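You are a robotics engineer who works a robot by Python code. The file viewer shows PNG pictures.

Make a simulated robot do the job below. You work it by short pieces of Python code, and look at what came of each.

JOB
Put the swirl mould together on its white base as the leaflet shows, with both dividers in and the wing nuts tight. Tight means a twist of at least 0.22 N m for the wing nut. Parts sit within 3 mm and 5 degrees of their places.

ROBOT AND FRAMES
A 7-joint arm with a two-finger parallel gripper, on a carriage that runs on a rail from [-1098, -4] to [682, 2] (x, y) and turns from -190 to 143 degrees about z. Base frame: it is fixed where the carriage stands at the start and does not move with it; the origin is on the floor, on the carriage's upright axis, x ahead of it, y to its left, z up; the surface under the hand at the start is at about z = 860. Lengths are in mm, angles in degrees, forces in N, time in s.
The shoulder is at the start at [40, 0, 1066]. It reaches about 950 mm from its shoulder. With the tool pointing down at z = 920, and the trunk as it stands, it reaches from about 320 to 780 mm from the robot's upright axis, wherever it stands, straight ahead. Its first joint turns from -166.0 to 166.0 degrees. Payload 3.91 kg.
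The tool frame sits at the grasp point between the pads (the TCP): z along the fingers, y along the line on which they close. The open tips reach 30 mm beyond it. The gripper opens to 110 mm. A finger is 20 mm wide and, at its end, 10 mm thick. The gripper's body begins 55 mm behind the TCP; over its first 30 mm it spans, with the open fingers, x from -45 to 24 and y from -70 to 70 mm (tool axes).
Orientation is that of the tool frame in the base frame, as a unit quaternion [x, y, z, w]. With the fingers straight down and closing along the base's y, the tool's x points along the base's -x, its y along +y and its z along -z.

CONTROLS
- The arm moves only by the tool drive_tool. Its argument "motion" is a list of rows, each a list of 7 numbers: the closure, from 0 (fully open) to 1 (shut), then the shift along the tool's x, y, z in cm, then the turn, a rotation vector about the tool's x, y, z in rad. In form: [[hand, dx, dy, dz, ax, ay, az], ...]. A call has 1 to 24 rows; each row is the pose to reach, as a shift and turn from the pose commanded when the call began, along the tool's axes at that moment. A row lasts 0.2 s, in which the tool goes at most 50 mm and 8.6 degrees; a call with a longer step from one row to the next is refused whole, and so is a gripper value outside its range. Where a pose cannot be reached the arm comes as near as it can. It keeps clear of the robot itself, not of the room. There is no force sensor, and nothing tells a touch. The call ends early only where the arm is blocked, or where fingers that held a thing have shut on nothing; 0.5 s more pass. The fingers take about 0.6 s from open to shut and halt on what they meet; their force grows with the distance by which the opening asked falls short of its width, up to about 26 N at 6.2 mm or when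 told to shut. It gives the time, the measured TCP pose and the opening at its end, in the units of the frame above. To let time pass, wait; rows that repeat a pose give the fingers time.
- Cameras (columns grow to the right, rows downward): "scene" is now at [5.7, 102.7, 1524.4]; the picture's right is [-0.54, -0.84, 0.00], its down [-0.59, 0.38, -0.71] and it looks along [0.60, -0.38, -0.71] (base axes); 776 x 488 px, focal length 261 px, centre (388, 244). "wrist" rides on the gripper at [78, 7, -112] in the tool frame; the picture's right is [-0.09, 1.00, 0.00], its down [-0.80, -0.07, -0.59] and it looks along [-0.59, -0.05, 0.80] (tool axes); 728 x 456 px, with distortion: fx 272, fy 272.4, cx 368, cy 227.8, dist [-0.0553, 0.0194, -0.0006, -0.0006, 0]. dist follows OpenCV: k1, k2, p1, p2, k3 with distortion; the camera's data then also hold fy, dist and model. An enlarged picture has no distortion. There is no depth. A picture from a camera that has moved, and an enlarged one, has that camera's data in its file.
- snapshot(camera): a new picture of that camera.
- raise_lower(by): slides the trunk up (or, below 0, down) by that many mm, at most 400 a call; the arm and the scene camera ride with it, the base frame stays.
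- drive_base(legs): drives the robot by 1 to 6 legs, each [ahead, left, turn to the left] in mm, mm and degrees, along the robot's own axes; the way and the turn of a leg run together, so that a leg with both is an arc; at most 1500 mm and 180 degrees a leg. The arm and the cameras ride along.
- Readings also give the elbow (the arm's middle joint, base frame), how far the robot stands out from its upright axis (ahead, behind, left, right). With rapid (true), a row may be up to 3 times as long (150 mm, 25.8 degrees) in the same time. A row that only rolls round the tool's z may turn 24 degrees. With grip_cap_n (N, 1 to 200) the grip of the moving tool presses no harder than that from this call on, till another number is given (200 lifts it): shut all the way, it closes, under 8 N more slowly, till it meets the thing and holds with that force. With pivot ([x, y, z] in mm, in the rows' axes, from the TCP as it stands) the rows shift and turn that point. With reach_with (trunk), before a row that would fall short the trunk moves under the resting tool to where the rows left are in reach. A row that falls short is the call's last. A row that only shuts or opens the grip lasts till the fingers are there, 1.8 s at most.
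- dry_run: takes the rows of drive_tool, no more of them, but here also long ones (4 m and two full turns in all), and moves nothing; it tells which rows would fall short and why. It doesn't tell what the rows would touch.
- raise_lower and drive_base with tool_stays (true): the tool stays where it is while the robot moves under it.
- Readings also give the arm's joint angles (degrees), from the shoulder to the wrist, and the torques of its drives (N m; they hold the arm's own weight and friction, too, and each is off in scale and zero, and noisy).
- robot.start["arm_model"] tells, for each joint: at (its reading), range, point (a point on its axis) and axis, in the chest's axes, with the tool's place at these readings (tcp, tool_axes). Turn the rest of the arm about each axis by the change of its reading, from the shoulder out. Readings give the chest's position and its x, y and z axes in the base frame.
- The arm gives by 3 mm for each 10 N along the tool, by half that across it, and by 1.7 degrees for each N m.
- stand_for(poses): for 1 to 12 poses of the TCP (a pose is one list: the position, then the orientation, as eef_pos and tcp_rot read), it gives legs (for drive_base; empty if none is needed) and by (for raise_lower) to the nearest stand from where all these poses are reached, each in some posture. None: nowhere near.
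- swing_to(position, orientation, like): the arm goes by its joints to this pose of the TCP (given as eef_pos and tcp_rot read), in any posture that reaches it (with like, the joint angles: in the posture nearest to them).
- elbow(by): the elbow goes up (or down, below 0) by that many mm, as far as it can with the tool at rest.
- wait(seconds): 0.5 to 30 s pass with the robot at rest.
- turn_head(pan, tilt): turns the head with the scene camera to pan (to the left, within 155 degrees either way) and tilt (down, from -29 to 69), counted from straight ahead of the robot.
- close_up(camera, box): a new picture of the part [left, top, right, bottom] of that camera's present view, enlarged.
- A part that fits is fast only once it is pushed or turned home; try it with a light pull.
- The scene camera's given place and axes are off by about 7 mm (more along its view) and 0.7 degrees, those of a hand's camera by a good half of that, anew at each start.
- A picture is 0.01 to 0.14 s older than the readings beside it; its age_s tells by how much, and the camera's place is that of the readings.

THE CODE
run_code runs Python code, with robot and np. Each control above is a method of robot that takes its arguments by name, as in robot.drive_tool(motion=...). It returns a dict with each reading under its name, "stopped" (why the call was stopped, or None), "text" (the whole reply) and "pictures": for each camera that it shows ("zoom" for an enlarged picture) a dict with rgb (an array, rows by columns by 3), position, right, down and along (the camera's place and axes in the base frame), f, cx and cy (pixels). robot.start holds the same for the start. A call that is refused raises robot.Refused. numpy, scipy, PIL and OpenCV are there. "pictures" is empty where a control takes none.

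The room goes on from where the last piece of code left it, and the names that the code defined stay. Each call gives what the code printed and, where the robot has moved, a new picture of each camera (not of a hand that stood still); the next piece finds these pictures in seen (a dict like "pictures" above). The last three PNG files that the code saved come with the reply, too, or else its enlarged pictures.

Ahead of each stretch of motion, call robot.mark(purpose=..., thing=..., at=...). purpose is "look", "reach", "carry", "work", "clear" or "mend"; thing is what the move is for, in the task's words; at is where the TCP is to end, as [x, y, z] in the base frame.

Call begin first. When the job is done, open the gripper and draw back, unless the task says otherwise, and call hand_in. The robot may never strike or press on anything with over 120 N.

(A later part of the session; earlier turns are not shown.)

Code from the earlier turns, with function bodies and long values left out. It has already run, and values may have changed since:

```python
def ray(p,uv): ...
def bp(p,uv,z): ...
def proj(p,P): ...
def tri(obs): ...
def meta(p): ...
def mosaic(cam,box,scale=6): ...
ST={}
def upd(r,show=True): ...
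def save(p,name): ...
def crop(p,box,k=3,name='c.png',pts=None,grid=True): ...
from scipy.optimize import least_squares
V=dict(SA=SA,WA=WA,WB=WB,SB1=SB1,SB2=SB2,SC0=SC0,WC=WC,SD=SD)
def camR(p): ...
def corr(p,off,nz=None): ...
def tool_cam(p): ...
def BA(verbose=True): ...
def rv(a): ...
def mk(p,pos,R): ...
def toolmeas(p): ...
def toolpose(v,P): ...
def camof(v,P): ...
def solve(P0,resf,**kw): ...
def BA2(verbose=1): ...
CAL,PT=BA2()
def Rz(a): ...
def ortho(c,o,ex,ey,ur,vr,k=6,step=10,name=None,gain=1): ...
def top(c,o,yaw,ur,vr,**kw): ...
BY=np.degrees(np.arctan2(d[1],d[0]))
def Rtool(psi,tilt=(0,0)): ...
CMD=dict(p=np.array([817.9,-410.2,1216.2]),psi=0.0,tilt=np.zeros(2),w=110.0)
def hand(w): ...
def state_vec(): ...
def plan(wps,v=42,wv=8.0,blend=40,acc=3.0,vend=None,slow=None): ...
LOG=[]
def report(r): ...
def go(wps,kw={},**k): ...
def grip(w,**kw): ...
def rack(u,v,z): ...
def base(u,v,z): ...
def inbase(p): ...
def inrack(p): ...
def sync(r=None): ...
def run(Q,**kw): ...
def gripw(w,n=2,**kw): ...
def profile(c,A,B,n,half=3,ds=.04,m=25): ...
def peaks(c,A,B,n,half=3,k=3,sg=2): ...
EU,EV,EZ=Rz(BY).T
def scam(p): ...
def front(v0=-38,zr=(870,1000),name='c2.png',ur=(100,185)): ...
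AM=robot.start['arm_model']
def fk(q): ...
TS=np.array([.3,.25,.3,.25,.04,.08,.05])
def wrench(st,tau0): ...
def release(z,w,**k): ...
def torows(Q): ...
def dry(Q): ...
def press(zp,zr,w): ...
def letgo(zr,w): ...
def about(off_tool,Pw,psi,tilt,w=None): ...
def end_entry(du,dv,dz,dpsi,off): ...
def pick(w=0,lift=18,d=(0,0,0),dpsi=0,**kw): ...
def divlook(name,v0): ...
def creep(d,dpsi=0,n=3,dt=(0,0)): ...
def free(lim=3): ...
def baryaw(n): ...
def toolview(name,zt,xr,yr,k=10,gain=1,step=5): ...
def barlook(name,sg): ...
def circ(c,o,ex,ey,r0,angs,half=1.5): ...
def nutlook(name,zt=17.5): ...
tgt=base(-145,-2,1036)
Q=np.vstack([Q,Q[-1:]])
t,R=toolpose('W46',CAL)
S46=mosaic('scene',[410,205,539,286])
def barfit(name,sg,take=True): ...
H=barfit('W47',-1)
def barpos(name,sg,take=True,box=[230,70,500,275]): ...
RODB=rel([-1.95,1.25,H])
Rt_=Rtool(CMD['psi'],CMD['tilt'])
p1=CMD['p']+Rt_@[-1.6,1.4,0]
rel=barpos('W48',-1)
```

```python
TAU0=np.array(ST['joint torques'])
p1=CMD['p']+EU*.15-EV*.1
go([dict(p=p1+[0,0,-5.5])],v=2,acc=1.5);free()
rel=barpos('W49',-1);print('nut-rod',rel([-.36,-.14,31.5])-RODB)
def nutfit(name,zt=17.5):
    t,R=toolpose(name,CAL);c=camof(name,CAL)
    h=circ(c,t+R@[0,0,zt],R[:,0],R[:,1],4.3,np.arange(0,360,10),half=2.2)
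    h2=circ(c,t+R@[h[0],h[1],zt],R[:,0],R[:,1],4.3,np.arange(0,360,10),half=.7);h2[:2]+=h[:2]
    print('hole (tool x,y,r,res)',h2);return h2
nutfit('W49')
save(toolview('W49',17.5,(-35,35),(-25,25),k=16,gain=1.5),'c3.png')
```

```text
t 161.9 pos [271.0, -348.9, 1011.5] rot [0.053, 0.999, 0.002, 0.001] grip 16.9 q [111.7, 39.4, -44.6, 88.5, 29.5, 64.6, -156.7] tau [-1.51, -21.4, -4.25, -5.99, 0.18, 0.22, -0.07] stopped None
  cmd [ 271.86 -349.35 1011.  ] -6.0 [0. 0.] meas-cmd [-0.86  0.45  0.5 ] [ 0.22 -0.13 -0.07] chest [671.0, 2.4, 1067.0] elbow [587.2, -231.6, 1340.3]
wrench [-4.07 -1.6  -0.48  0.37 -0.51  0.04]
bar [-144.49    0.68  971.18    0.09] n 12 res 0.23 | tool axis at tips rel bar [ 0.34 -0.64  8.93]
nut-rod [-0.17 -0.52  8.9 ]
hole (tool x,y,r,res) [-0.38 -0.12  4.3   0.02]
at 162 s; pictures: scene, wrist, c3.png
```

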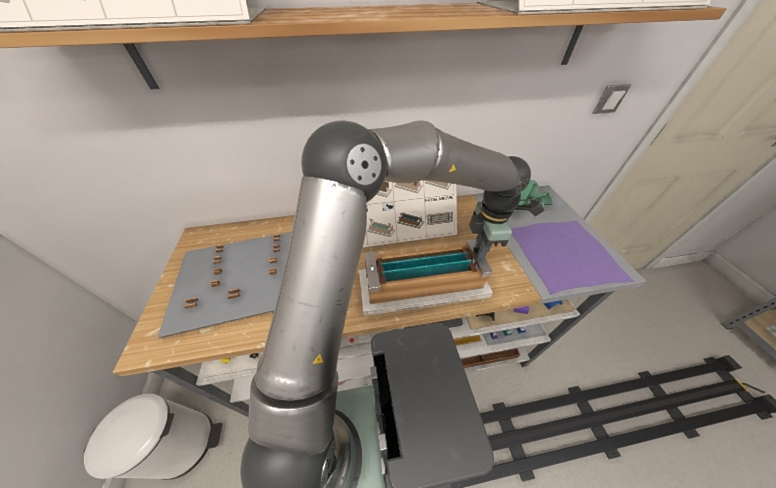

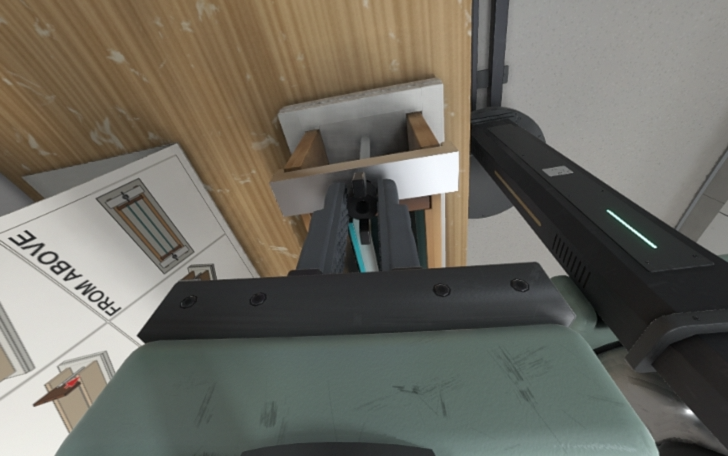

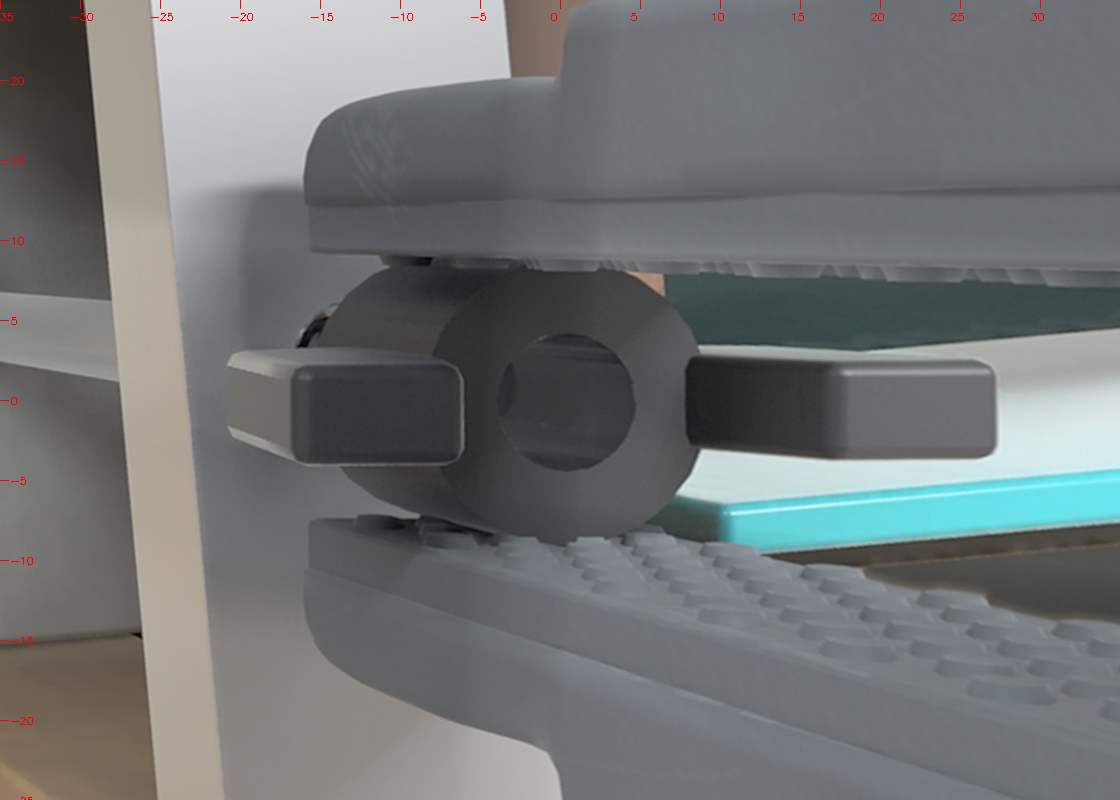

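```python
p1=CMD['p']+EV*.3
go([dict(p=p1+[0,0,-3])],v=1.5,acc=1.5);free()
rel=barpos('W50',-1);print('nut-rod',rel([-.36,-.14,31.5])-RODB)
nutfit('W50')
save(toolview('W50',17.5,(-35,35),(-25,25),k=16,gain=1.5),'c3.png')
print(robot.dry_run(motion=[[1,0,0,0,0,0,np.radians(a)] for a in np.arange(20,321,20)])['text'])
```

```text
t 162.7 pos [271.7, -349.2, 1008.9] rot [0.053, 0.999, 0.001, 0.001] grip 16.9 q [111.8, 39.6, -44.4, 88.7, 29.6, 64.2, -156.8] tau [-1.9, -19.71, -2.95, -6.06, 0.21, 0.68, -0.09] stopped None
  cmd [ 271.86 -349.05 1008.  ] -6.0 [0. 0.] meas-cmd [-0.16 -0.15  0.9 ] [ 0.11 -0.12 -0.07] chest [670.9, 2.5, 1067.1] elbow [587.2, -231.6, 1340.3]
wrench [-1.09  1.97  1.13 -0.45  0.55  0.01]
bar [-144.01   -0.47  970.68    0.18] n 12 res 0.19 | tool axis at tips rel bar [-0.14 -0.17  6.39]
nut-rod [-0.64 -0.05  6.35]
hole (tool x,y,r,res) [-0.27 -0.08  4.31  0.03]
every row is in reach
at 163 s; pictures: scene, wrist, c3.png
```

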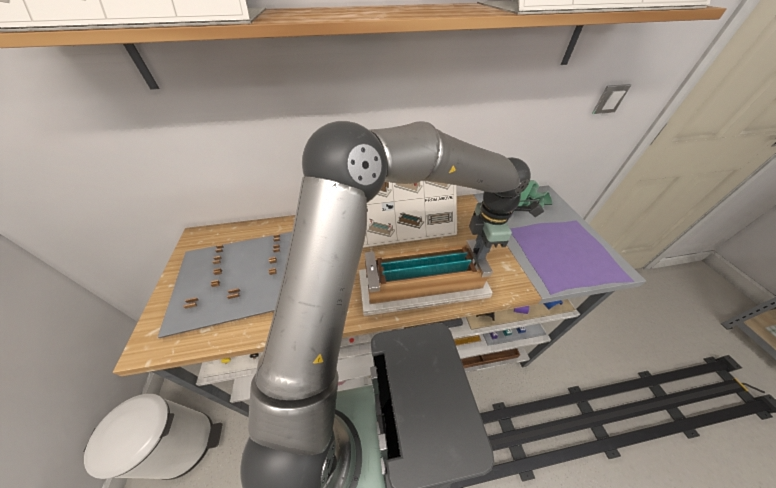

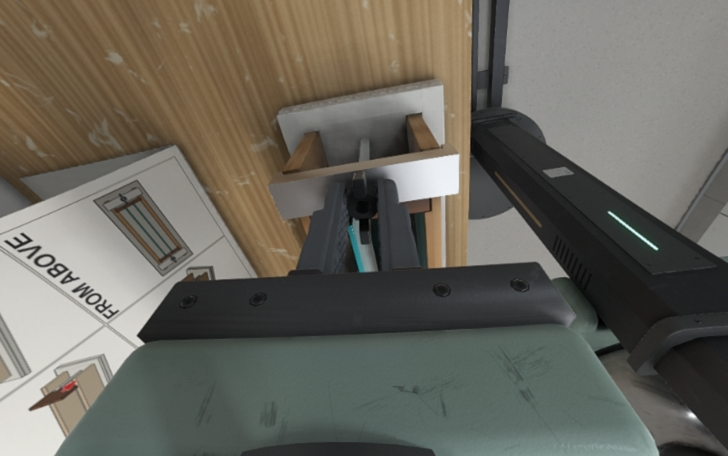

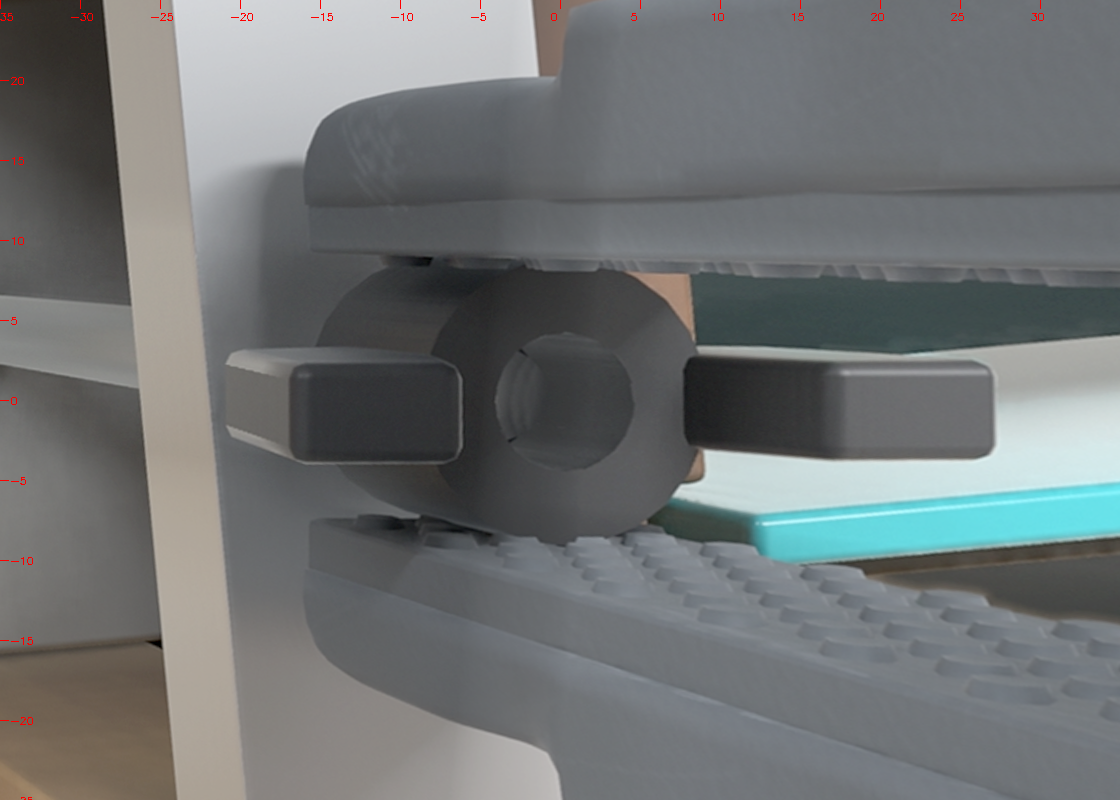

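```python
robot.mark(purpose='work',thing='first wing nut',at=np.r_[CMD['p'][:2],1003].tolist())
go([dict(p=CMD['p']+[0,0,-2.5])],v=1.5,acc=1.5);free()
rel=barpos('W51',-1);print('nut-rod',rel([-.36,-.14,31.5])-RODB)
nutfit('W51')
save(toolview('W51',17.5,(-35,35),(-25,25),k=16,gain=1.5),'c3.png')
```

```text
t 163.7 pos [271.8, -349.2, 1008.9] rot [0.054, 0.999, 0.0, -0.001] grip 16.9 q [111.8, 39.5, -44.4, 88.8, 29.7, 64.0, -156.8] tau [-2.2, -17.17, -2.54, -4.49, 0.17, 0.36, -0.08] stopped None
  cmd [ 271.86 -349.05 1005.5 ] -6.0 [0. 0.] meas-cmd [-0.06 -0.15  3.4 ] [ 0.01  0.11 -0.19] chest [671.1, 2.6, 1067.1] elbow [587.2, -231.6, 1340.3]
wrench [-1.93  1.46  6.71 -0.31  0.05  0.03]
bar [-144.25   -0.62  970.58    0.06] n 12 res 0.14 | tool axis at tips rel bar [-0.12 -0.16  6.4 ]
nut-rod [-0.63 -0.04  6.37]
hole (tool x,y,r,res) [-0.25 -0.11  4.32  0.03]
at 164 s; pictures: scene, wrist, c3.png
```

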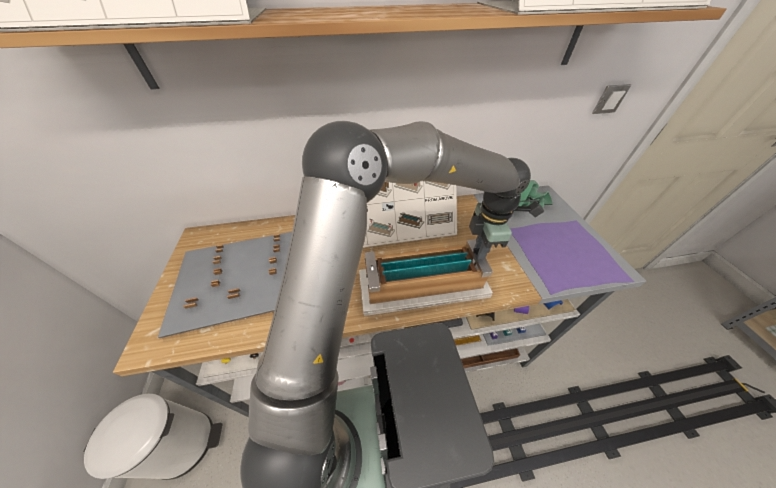

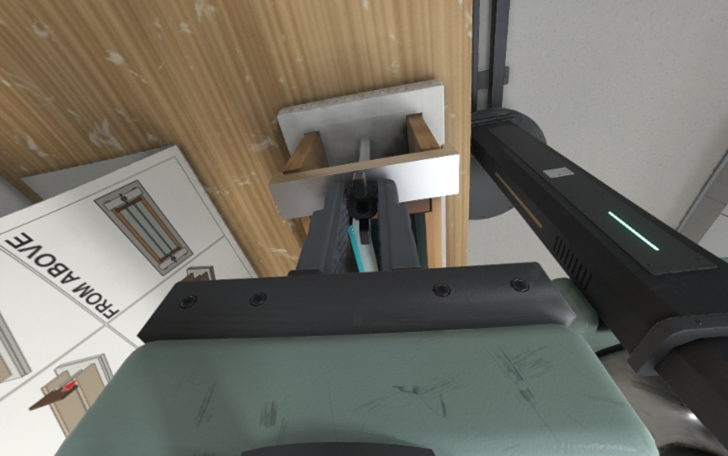

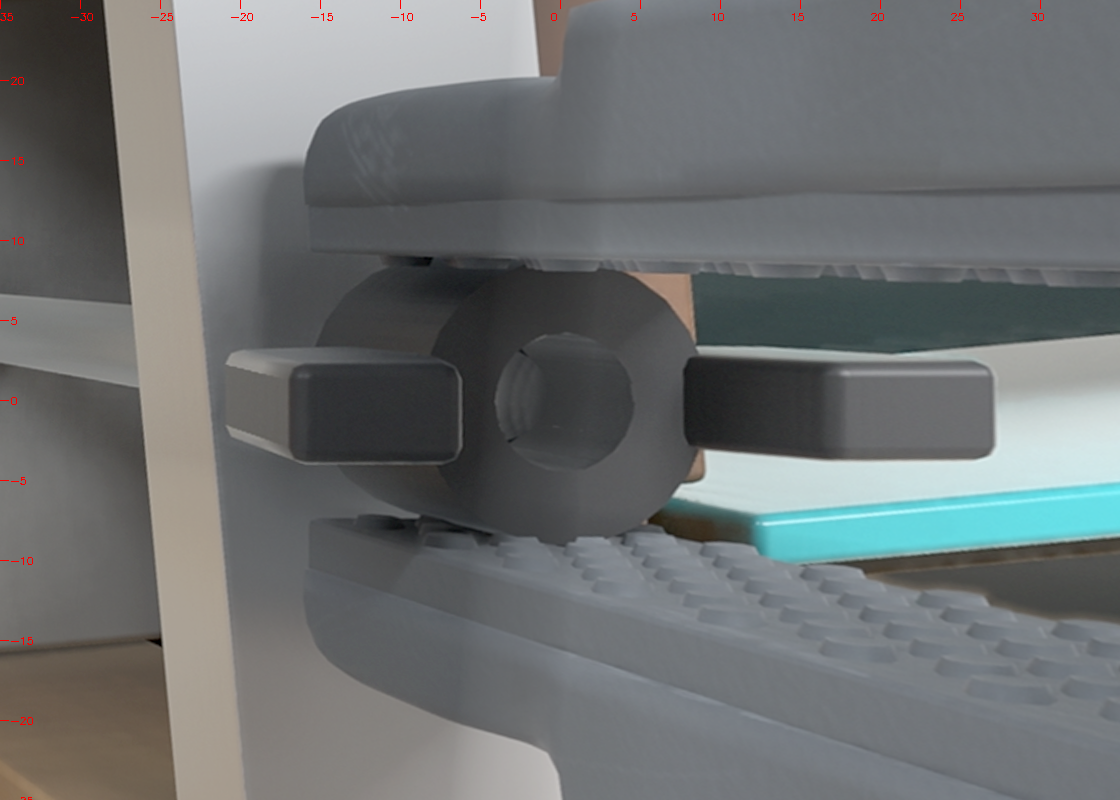

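```python
def rollrows(deg,step=20,w=None):
    q=state_vec()
    if w is not None: q[6]=w
    n=max(1,int(np.ceil(abs(deg)/step+ (0.8 if abs(deg)>step else 0))))
    sp=np.ones(n)
    if n>2: sp[0]=sp[-1]=.6
    a=np.cumsum(sp)/sp.sum()*deg
    return [q+np.r_[0,0,0,-x,0,0,0] for x in a]
def roll(deg,step=20): return run(rollrows(deg,step))
roll(180);free()
rel=barpos('W52',-1);print('nut-rod',rel([-.25,-.11,31.5])-RODB)
nutfit('W52')
save(toolview('W52',17.5,(-35,35),(-25,25),k=16,gain=1.5),'c3.png')
```

```text
t 166.1 pos [271.0, -348.7, 1008.3] rot [0.999, -0.053, -0.002, 0.003] grip 16.9 q [97.7, 58.5, -77.4, 89.2, 57.9, 79.4, 5.5] tau [-2.6, -18.59, -5.16, -3.23, 0.05, 1.43, -0.16] stopped None
  cmd [ 271.86 -349.05 1005.5 ] -186.0 [0. 0.] meas-cmd [-0.86  0.35  2.8 ] [-0.33  0.25 -0.07] chest [670.8, 2.5, 1066.6] elbow [629.2, -318.0, 1257.7]
wrench [-11.3   -5.98   3.97   1.2   -0.95  -0.02]
bar [-145.33    0.79  971.09   -0.11] n 12 res 0.19 | tool axis at tips rel bar [ 1.64 -0.65  5.23]
nut-rod [ 0.55 -0.23  5.2 ]
hole (tool x,y,r,res) [-0.45 -0.1   4.31  0.02]
at 166 s; pictures: scene, wrist, c3.png
```

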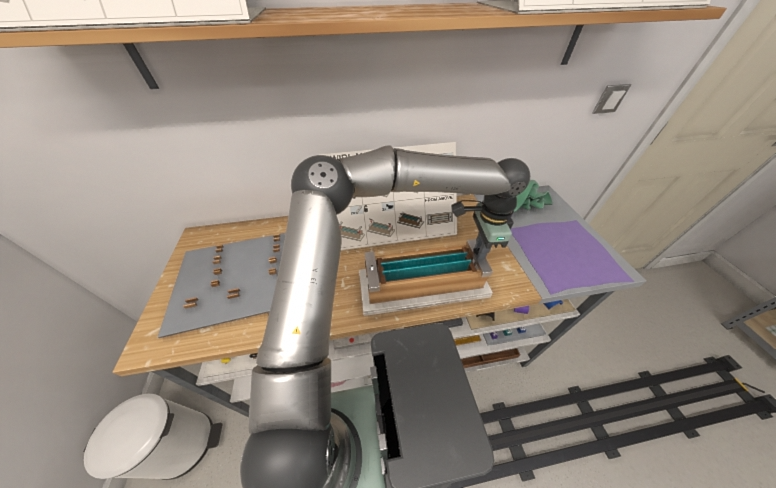

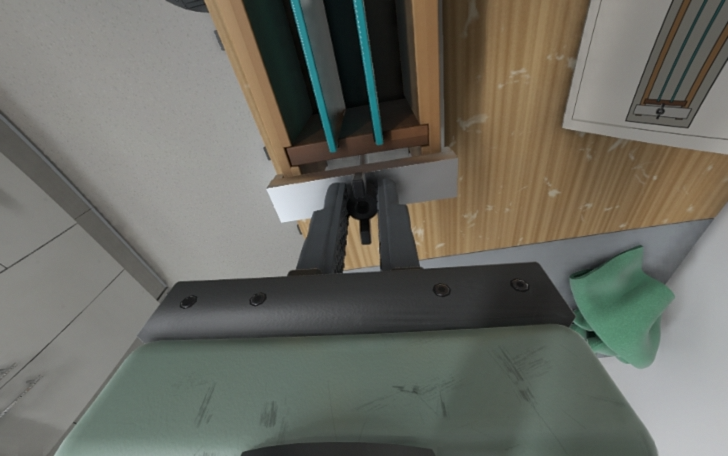

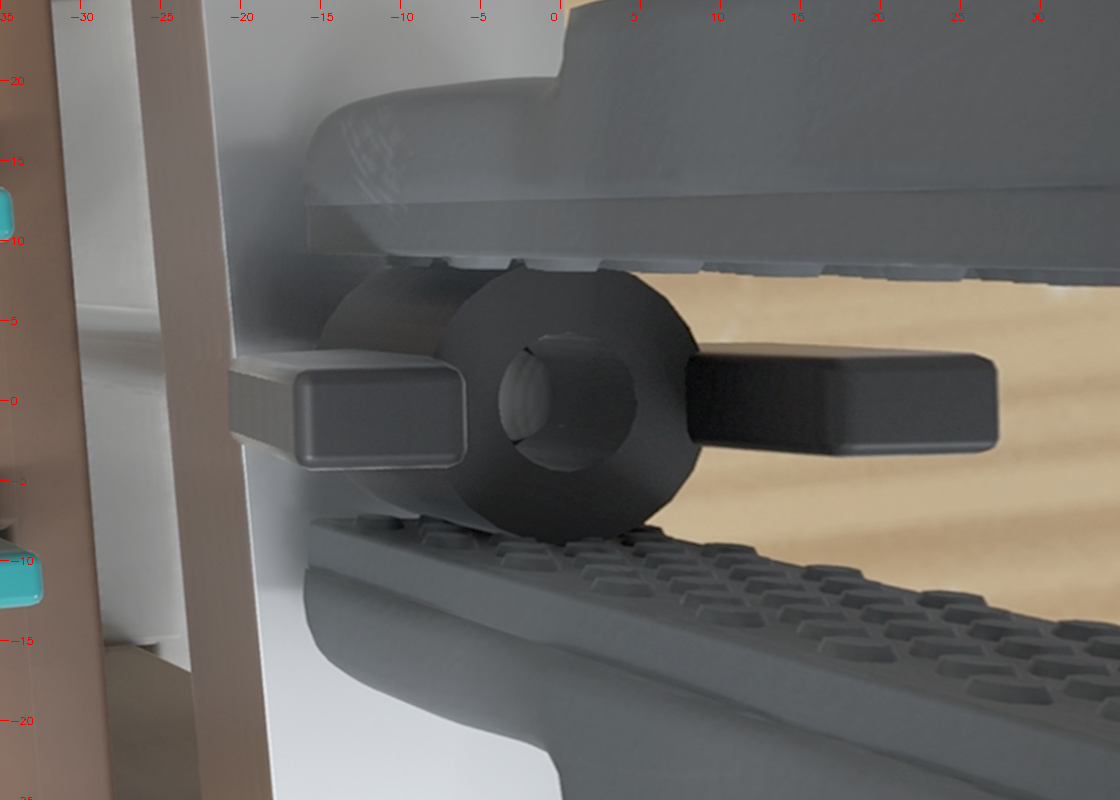

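```python
def fkR(q):
    R=np.eye(3);Rs=[];ax=[]
    for i in range(7):
        a=R@np.array(AM['axis'][i]);a/=np.linalg.norm(a);ax.append(a);R=rv(a*(q[i]-AM['at'][i]))@R;Rs.append(R)
    return ax,Rs
def greg(q):
    ax,Rs=fkR(q);A=np.zeros((7,28))
    for i in range(7):
        for j in range(i,7): A[i,3*j:3*j+3]=np.cross(EZ,ax[i])@Rs[j]
        A[i,21+i]=1
    return A
def jac(q):
    ax,pt,tcp,_=fk(q);return np.c_[np.cross(ax,(tcp-pt)/1000),ax]
rowsA=[];rowsb=[]
for sv,st in LOG:
    if st['t']>161 or abs(st['eef_pos'][2]-sv[2])>2.0: continue
    gw=st['grip_width'];m=2.0 if 11.5<gw<12 else .5 if 10.8<gw<11.5 else .9 if 3<gw<4 else .3 if 25<gw<26 else 0
    rowsA.append(greg(st['joint angles'])/TS[:,None]);rowsb.append((np.array(st['joint torques'])-jac(st['joint angles'])[:,2]*m)/TS)
A_=np.vstack(rowsA);b_=np.concatenate(rowsb)
so=least_squares(lambda k:np.r_[A_@k-b_,k*.02],np.zeros(28),loss='cauchy',f_scale=1.5);GK=so.x
rr=(A_@GK-b_).reshape(-1,7)*TS;print(len(rowsA),'robust sd',1.48*np.median(np.abs(rr),0),'offsets',GK[21:])
def ext(st=None):
    st=st or ST;t0=greg(st['joint angles'])@GK;J=jac(st['joint angles']);dt=-(np.array(st['joint torques'])-t0)
    A=np.vstack([J/TS[:,None],np.diag([1/15,1/15,1/30,1/.3,1/.3,1/1])]);w=np.linalg.lstsq(A,np.r_[dt/TS,np.zeros(6)],rcond=None)[0]
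    return w,-dt[6]
for sv,st in LOG[-6:]: print(st['t'],ext(st))
print(np.round([st['joint torques'][6] for sv,st in LOG],2))
```

```text
67 robust sd [0.45 0.35 0.25 0.27 0.05 0.1  0.05] offsets [-0.74 -0.1   0.24  0.66  0.02 -2.31 -0.13]
159.2 (array([-2.34, -1.3 , -0.43,  0.22, -0.55,  0.04]), np.float64(0.04136255078444656))
160.7 (array([-0.14, -0.16,  0.31,  0.05, -0.08,  0.03]), np.float64(0.031417105473358825))
161.9 (array([-3.07, -1.02, -0.22,  0.25, -0.34,  0.06]), np.float64(0.06139330953442207))
162.7 (array([-2.12,  1.27,  1.68, -0.28,  0.24,  0.04]), np.float64(0.04138542876458384))
163.7 (array([-2.14,  1.2 ,  7.15, -0.22, -0.07,  0.05]), np.float64(0.05147357950054475))
166.1 (array([-3.76,  1.67,  5.39, -0.33,  0.52, -0.03]), np.float64(-0.02863407911128829))
[-0.04 -0.16 -0.08 -0.14 -0.18 -0.11 -0.15 -0.11 -0.11 -0.1  -0.08 -0.15 -0.03 -0.06 -0.16 -0.18 -0.08 -0.12 -0.12 -0.2  -0.15 -0.07 -0.18 -0.15 -0.09 -0.1
 -0.08 -0.07 -0.18 -0.14 -0.16 -0.11 -0.11 -0.18 -0.11 -0.17 -0.16 -0.13 -0.1  -0.2  -0.17 -0.12 -0.23 -0.11  0.03 -0.15 -0.13 -0.18 -0.18 -0.02 -0.06 -0.11
 -0.15 -0.15 -0.14 -0.09 -0.19 -0.2  -0.07 -0.14 -0.09 -0.17 -0.04 -0.21 -0.14 -0.05 -0.23 -0.14 -0.14 -0.18 -0.12 -0.16 -0.14 -0.27 -0.16 -0.08 -0.15 -0.09
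 -0.1  -0.07 -0.09 -0.08 -0.16]
at 166 s; pictures: none, as the robot has not moved
```

```python
for dg in (150,170,180):
    print(dg); dry(rollrows(dg,20))
print(robot.start['arm_model'])
S=mosaic('scene',[350,215,500,320]);save(S['rgb'],'c1.png')
r=robot.snapshot(camera='wrist');save(r['pictures']['wrist']['rgb'],'c2.png')
r=robot.snapshot(camera='scene');save(r['pictures']['scene']['rgb'],'c3.png')
```

```text
150
9 rows; every row is in reach
170
10 rows; every row is in reach
180
10 rows; would fall short: row 10 (row 10: joint 7 at its end (1 is at the shoulder); short by 0.0 mm and 4.0 degrees; another posture of the arm reaches the last pose; with reach_with the robot looks for a place from which the rows are in reach)
{'at': [76.07, 4.0, 0.74, 95.37, -0.06, 80.62, -75.32], 'range': [[-164.0, 164.0], [-84.0, 118.0], [-147.0, 147.0], [2.0, 147.0], [-164.0, 164.0], [-115.0, 115.0], [-172.0, 172.0]], 'point': [[40.0, 0.0, -160.0], [40.0, 0.0, 0.0], [41.9, -7.7, 113.7], [55.9, -62.2, 376.4], [86.2, -178.1, 395.0], [147.4, -411.8, 355.1], [147.4, -411.8, 285.1]], 'axis': [[0.0, 0.0, -1.0], [0.9706, 0.2407, 0.0], [0.0168, -0.0677, 0.9976], [0.9674, 0.2532, 0.0009], [0.25, -0.9545, -0.1628], [0.9674, 0.2534, -0.0001], [-0.0001, -0.0001, -1.0]], 'slides': [False, False, False, False, False, False, False], 'tcp': [147.4, -411.8, 150.1], 'tool_axes': [[-1.0, 0.0001, 0.0001], [0.0001, 1.0, -0.0001], [-0.0001, -0.0001, -1.0]]}
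at 166 s; pictures: scene, wrist, c1.png, c2.png, c3.png
```

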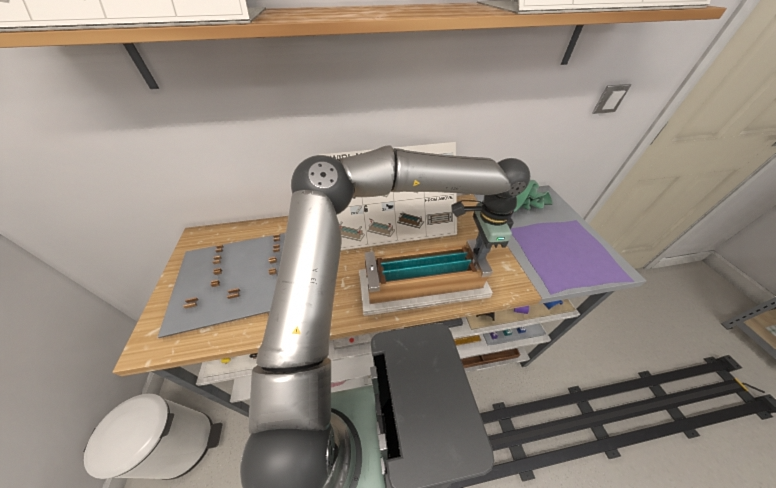

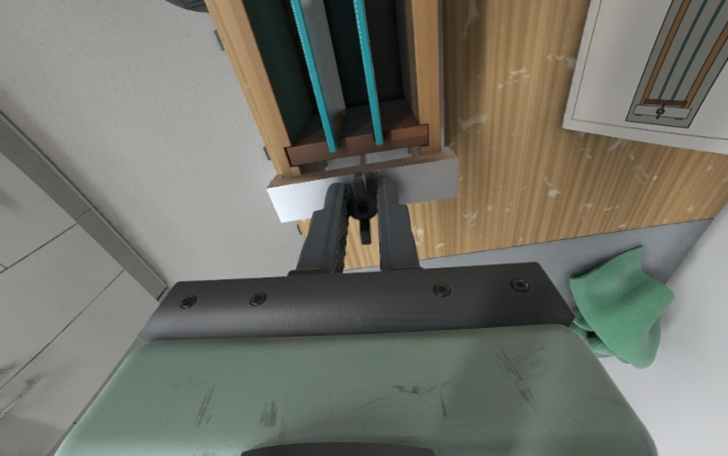

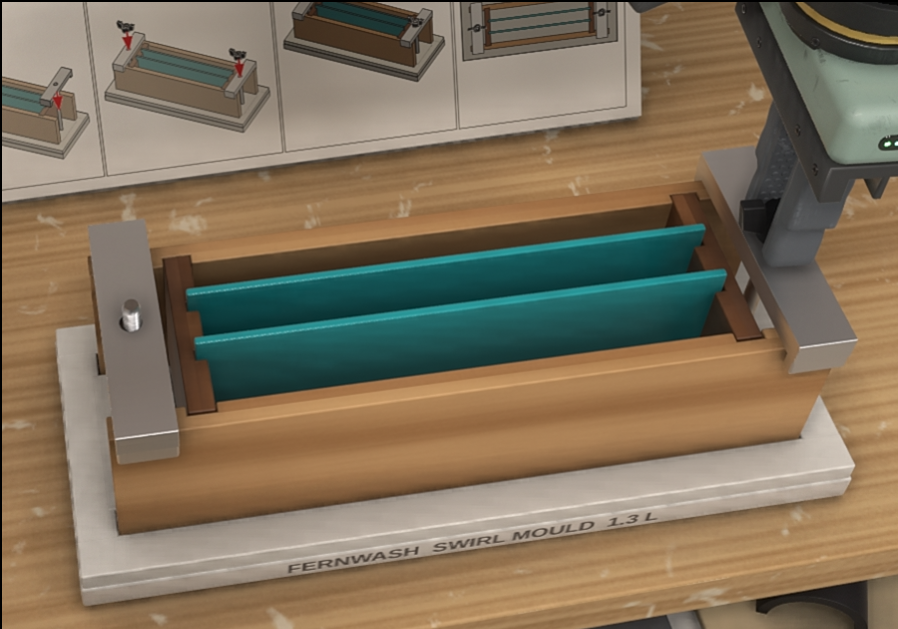

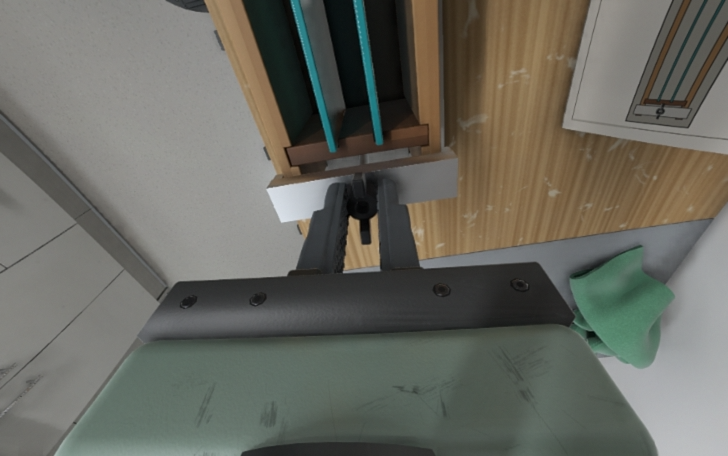

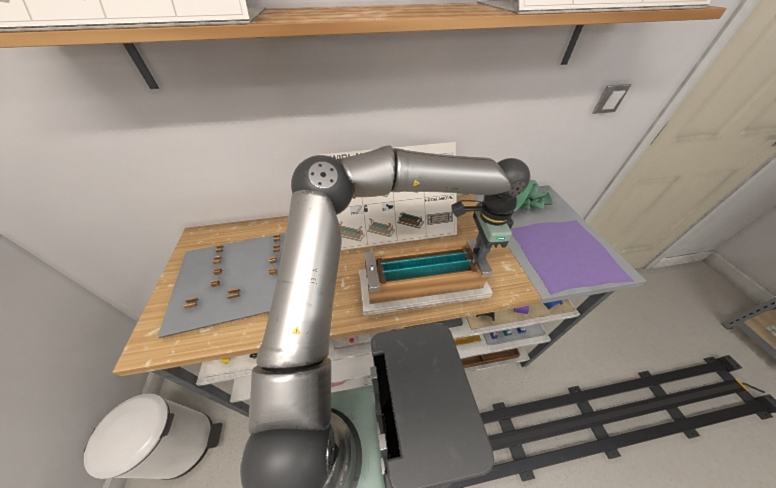

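```python
robot.mark(purpose='work',thing='first wing nut',at=[271.9,-349.0,1005.5])
roll(166,20)
print(ext(),ST['elbow'],ST["joints allow a turn about the tool's z of"])
rel=barpos('n1c',-1)
nutfit('n1c')
save(toolview('n1c',17.5,(-35,35),(-25,25),k=14,gain=1.8),'c3.png')
```

```text
t 168.5 pos [270.4, -348.6, 1008.0] rot [-0.071, 0.997, 0.0, -0.002] grip 16.9 q [96.5, 73.9, -94.4, 89.3, 74.1, 94.1, 164.8] tau [-2.16, -20.11, -7.44, -1.26, -0.18, 0.93, -0.11] stopped None
  cmd [ 271.86 -349.05 1005.5 ] -352.0 [0. 0.] meas-cmd [-1.46  0.45  2.5 ] [-0.02  0.23  0.15] chest [670.9, 2.5, 1067.2] elbow [632.1, -354.4, 1177.6]
(array([-3.41,  0.89,  4.53, -0.29,  0.18,  0.02]), np.float64(0.021547706186038032)) [632.1, -354.4, 1177.6] [0.0, -360.0]
bar [-144.22    0.33  971.5    -0.04] n 12 res 0.07 | tool axis at tips rel bar [-0.18 -0.37  4.64]
hole (tool x,y,r,res) [-0.44 -0.13  4.32  0.03]
at 168 s; pictures: scene, wrist, c3.png
```

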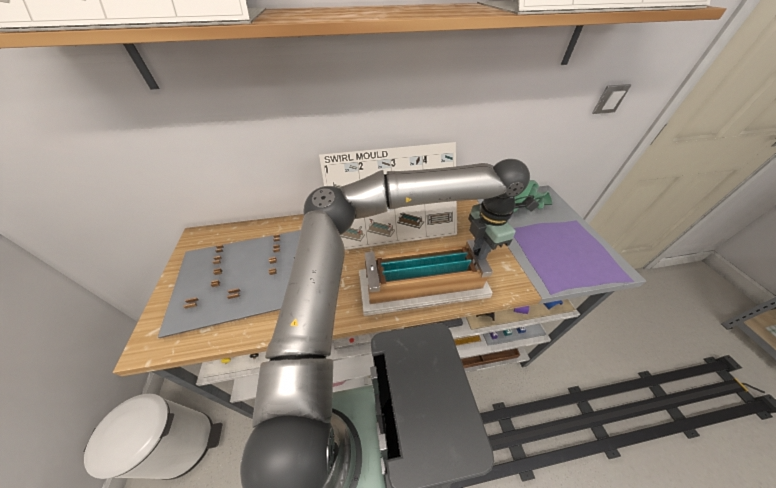

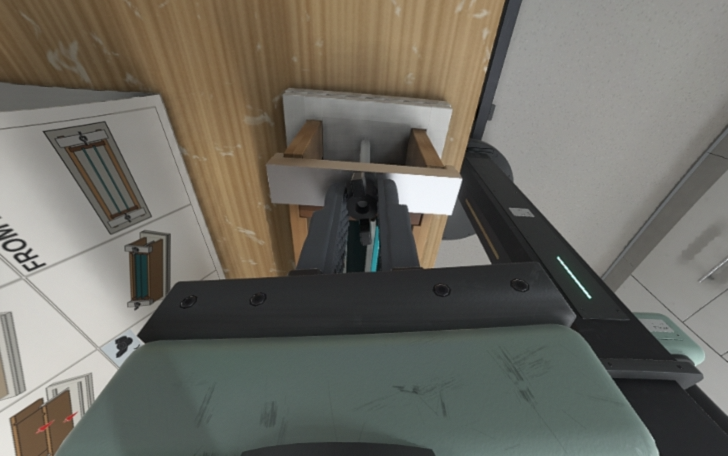

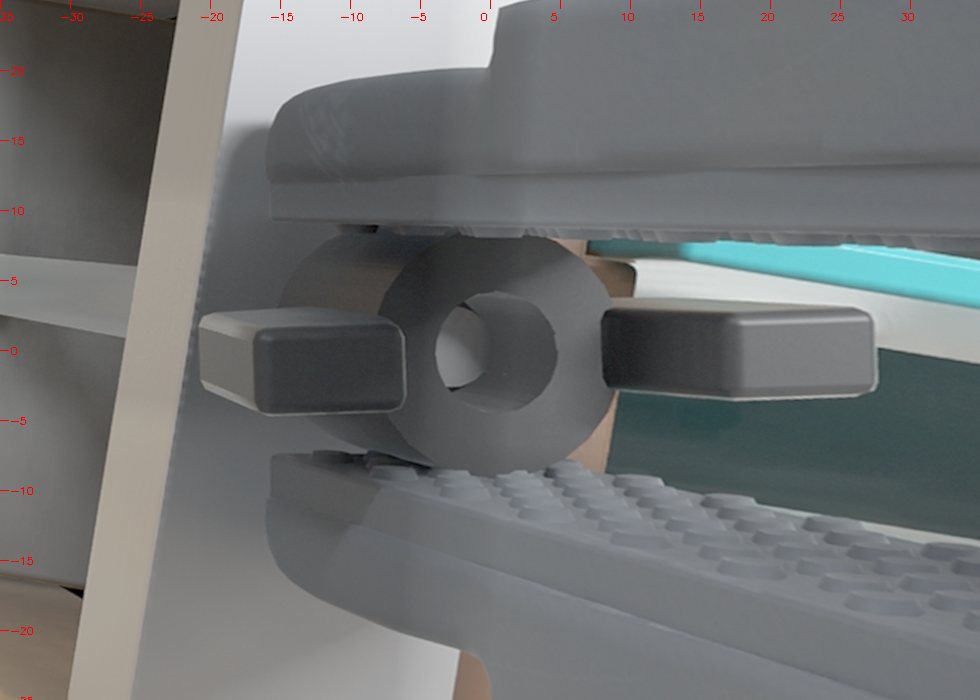

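```python
def backrows(deg,w=50,step=23):
    q=state_vec();q[6]=w
    return [q]+rollrows(-deg,step,w=w)
Q=backrows(356)
if dry(Q):
    run(Q)
    print(ext(),ST['elbow'],ST["joints allow a turn about the tool's z of"])
    rel=barpos('n1d',-1)
    save(toolview('n1d',15,(-35,35),(-30,30),k=12,gain=1.8),'c3.png')
    nutfit('n1d',15)
```

```text
18 rows; every row is in reach
t 173.0 pos [272.8, -349.1, 1005.2] rot [-0.035, 0.999, -0.003, 0.001] grip 49.8 q [113.4, 38.5, -41.6, 89.4, 28.1, 62.9, -166.0] tau [-0.77, -20.74, -4.17, -6.63, 0.14, -0.02, -0.21] stopped None
  cmd [ 271.86 -349.05 1005.5 ] 4.0 [0. 0.] meas-cmd [ 0.94 -0.05 -0.3 ] [-0.34 -0.13  0.01] chest [671.1, 2.4, 1066.7] elbow [585.2, -224.6, 1343.1]
(array([ 0.1 , -0.15,  0.63,  0.19,  0.06, -0.07]), np.float64(-0.07843839021788596)) [585.2, -224.6, 1343.1] [360.0, -20.0]
bar [-144.32   -0.07  970.91    0.11] n 11 res 0.07 | tool axis at tips rel bar [ 1.83 -0.9   2.83]
hole (tool x,y,r,res) [1.8  0.7  4.27 0.02]
at 173 s; pictures: scene, wrist, c3.png
```

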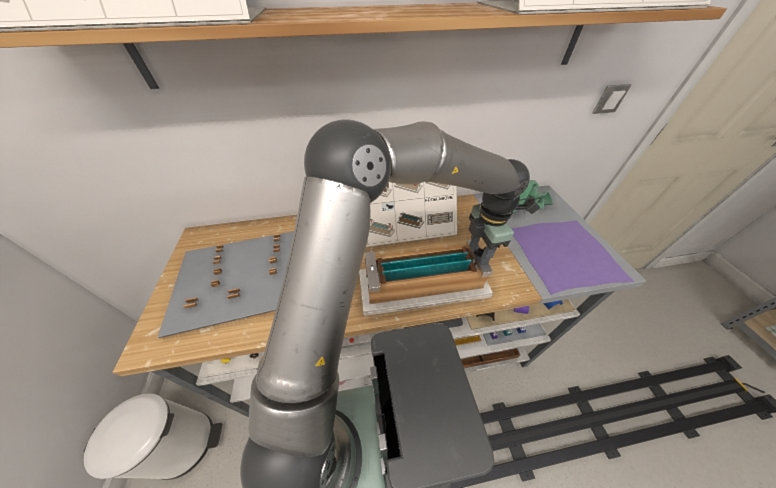

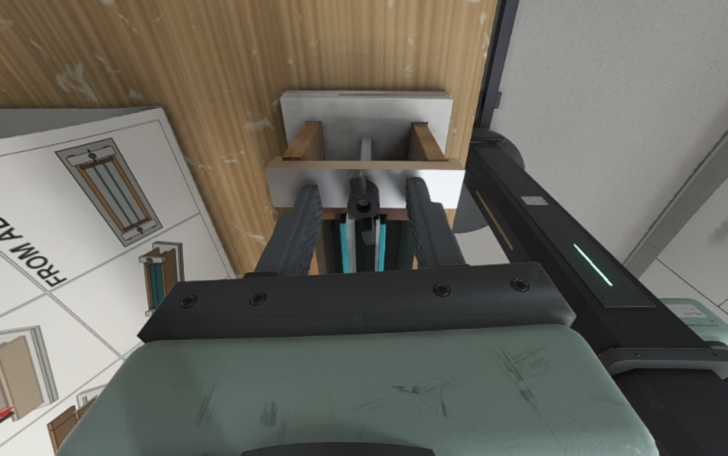

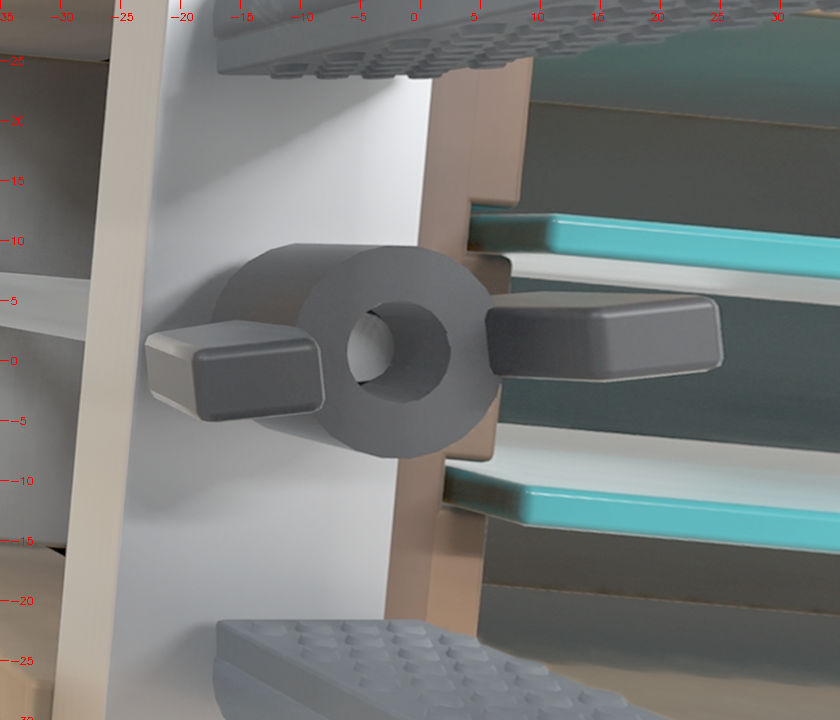

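```python
def strokerows(deg,p=None,step=20):
    q=state_vec()
    rows=[]
    if p is not None:
        q[:3]=p;a=q.copy();a[6]=34;rows.append(a)
    q[6]=0;rows.append(q.copy())
    for r in rollrows(deg,step,w=0):
        r=r.copy();r[:3]=q[:3];rows.append(r)
    return rows
Q=strokerows(356,[270.6,-348.6,1005.0])
if dry(Q):
    run(Q)
    print(ext(),ST['elbow'],ST["joints allow a turn about the tool's z of"])
    rel=barpos('n1e',-1)
    save(toolview('n1e',14.5,(-35,35),(-30,30),k=12,gain=1.8),'c3.png')
    nutfit('n1e',14.5)
    S=mosaic('scene',[462,245,502,280]);save(S['rgb'],'c1.png');V['s_n1e']=S
```

```text
21 rows; every row is in reach
t 177.8 pos [270.3, -347.6, 1003.1] rot [-0.067, 0.998, -0.002, 0.002] grip 16.5 q [96.8, 73.9, -93.8, 89.0, 74.0, 94.3, 165.3] tau [0.05, -22.98, -10.68, -2.7, 0.17, -0.58, -0.07] stopped None
  cmd [ 270.6 -348.6 1005. ] -352.0 [0. 0.] meas-cmd [-0.3  1.  -1.9] [-0.21 -0.24 -0.32] chest [671.1, 2.3, 1067.0] elbow [629.5, -354.4, 1174.2]
(array([ 4.18,  2.03, -1.96, -0.36,  0.25,  0.06]), np.float64(0.06148545899042593)) [629.5, -354.4, 1174.2] [10.0, -360.0]
bar [-144.87    0.75  969.88    0.18] n 12 res 0.06 | tool axis at tips rel bar [ 0.04 -0.22  1.43]
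hole (tool x,y,r,res) [ 0.19 -0.04  4.27  0.02]
at 178 s; pictures: scene, wrist, c3.png, c1.png
```

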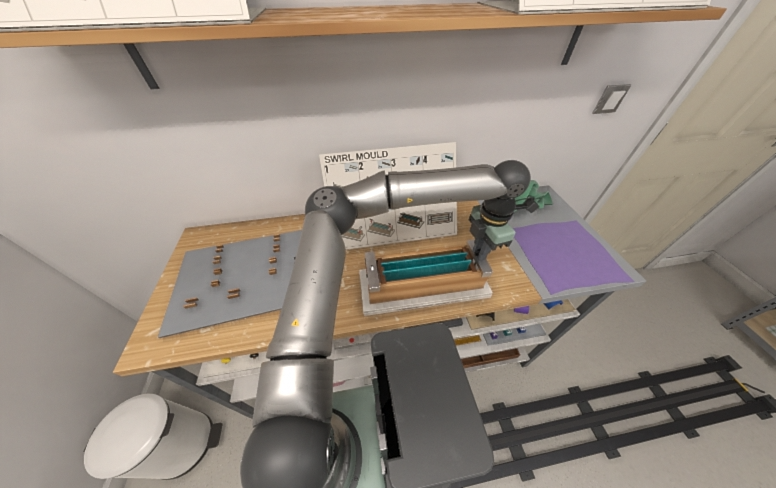

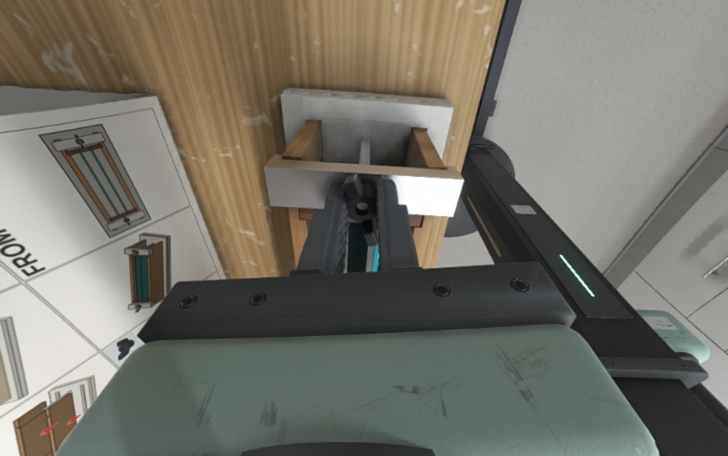

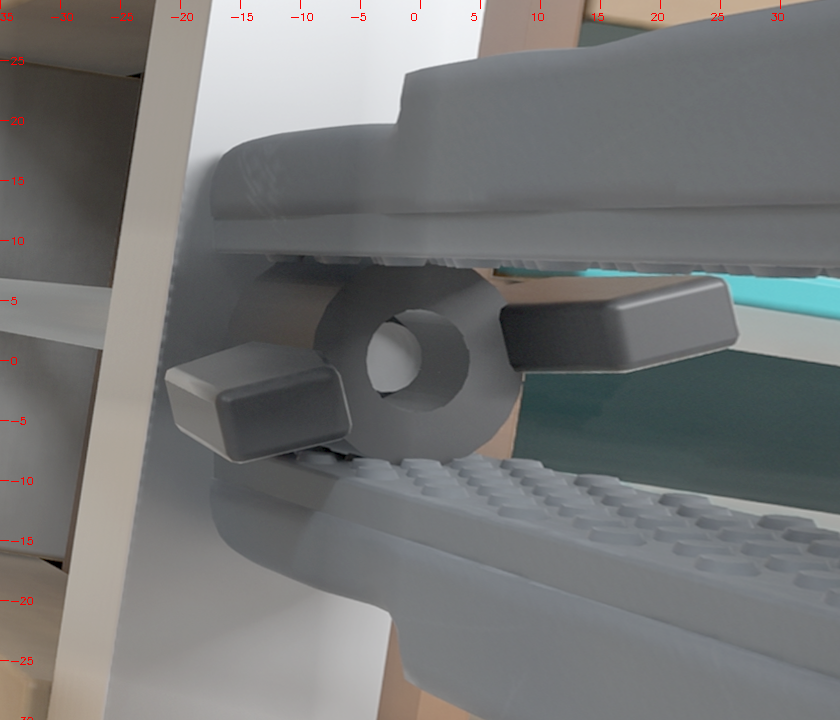

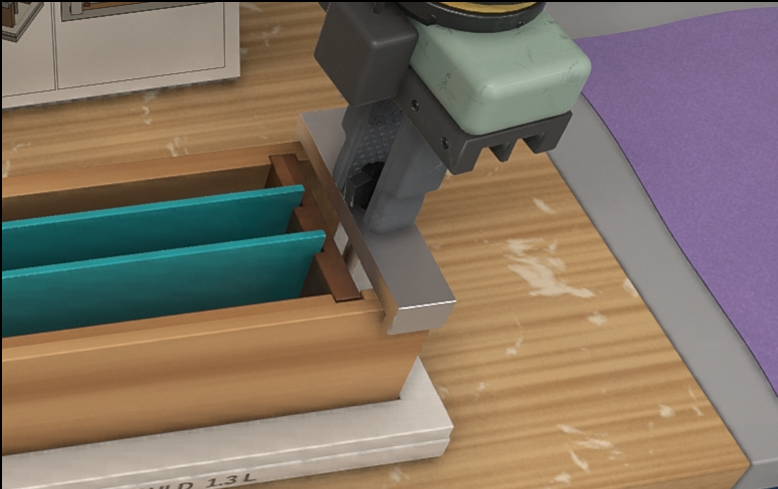

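```python
def tipdepth(name,zt):
    t,R=toolpose(name,CAL);c=camof(name,CAL)
    h=nutfit(name,zt)
    # far edge of the rod tip as seen through the hole, in the plane of the hub top
    o=t+R@[h[0],h[1],zt]
    pk=peaks(c,o-R[:,1]*.8,o+R[:,1]*.8,-R[:,0],half=3.6,k=3)
    print(name,'edges along -x from hole centre',pk)
for nm,zt in(('n1c',17.5),('n1d',15),('n1e',14.5)): tipdepth(nm,zt)
Q=backrows(366)
if dry(Q):
    run(Q)
    print(ext(),ST['elbow'],ST["joints allow a turn about the tool's z of"])
    rel=barpos('n1f',-1)
    save(toolview('n1f',16.3,(-35,35),(-30,30),k=12,gain=1.8),'c3.png')
    tipdepth('n1f',16.3)
```

```text
hole (tool x,y,r,res) [-0.44 -0.13  4.32  0.03]
n1c edges along -x from hole centre [(-1.82, 41), (-2.61, 39), (-2.12, 39)]
hole (tool x,y,r,res) [1.8  0.7  4.27 0.02]
n1d edges along -x from hole centre [(-1.75, 48), (-1.02, 42), (-0.47, 40)]
hole (tool x,y,r,res) [ 0.19 -0.04  4.27  0.02]
n1e edges along -x from hole centre [(0.23, 74), (-0.34, 56), (-1.05, 54)]
18 rows; every row is in reach
t 182.2 pos [271.2, -348.9, 1006.7] rot [-0.123, 0.992, -0.002, 0.001] grip 50.5 q [120.1, 35.9, -31.2, 88.9, 20.5, 60.9, -170.8] tau [-0.84, -20.79, -3.32, -7.09, 0.1, 0.1, -0.08] stopped None
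  cmd [ 270.6 -348.6 1005. ] 14.0 [0. 0.] meas-cmd [ 0.6 -0.3  1.7] [-0.21 -0.14  0.14] chest [671.1, 2.1, 1066.8] elbow [569.0, -201.8, 1355.7]
(array([ 0.45,  0.33,  0.4 , -0.06,  0.18,  0.06]), np.float64(0.05151967003027268)) [569.0, -201.8, 1355.7] [360.0, 0.0]
bar [-144.03    0.01  971.96    0.03] n 10 res 0.1 | tool axis at tips rel bar [-0.41 -1.25  2.31]
hole (tool x,y,r,res) [-0.86  0.51  4.28  0.03]
n1f edges along -x from hole centre [(0.27, 224), (-0.3, 62), (-1.03, 60)]
at 182 s; pictures: scene, wrist, c3.png
```

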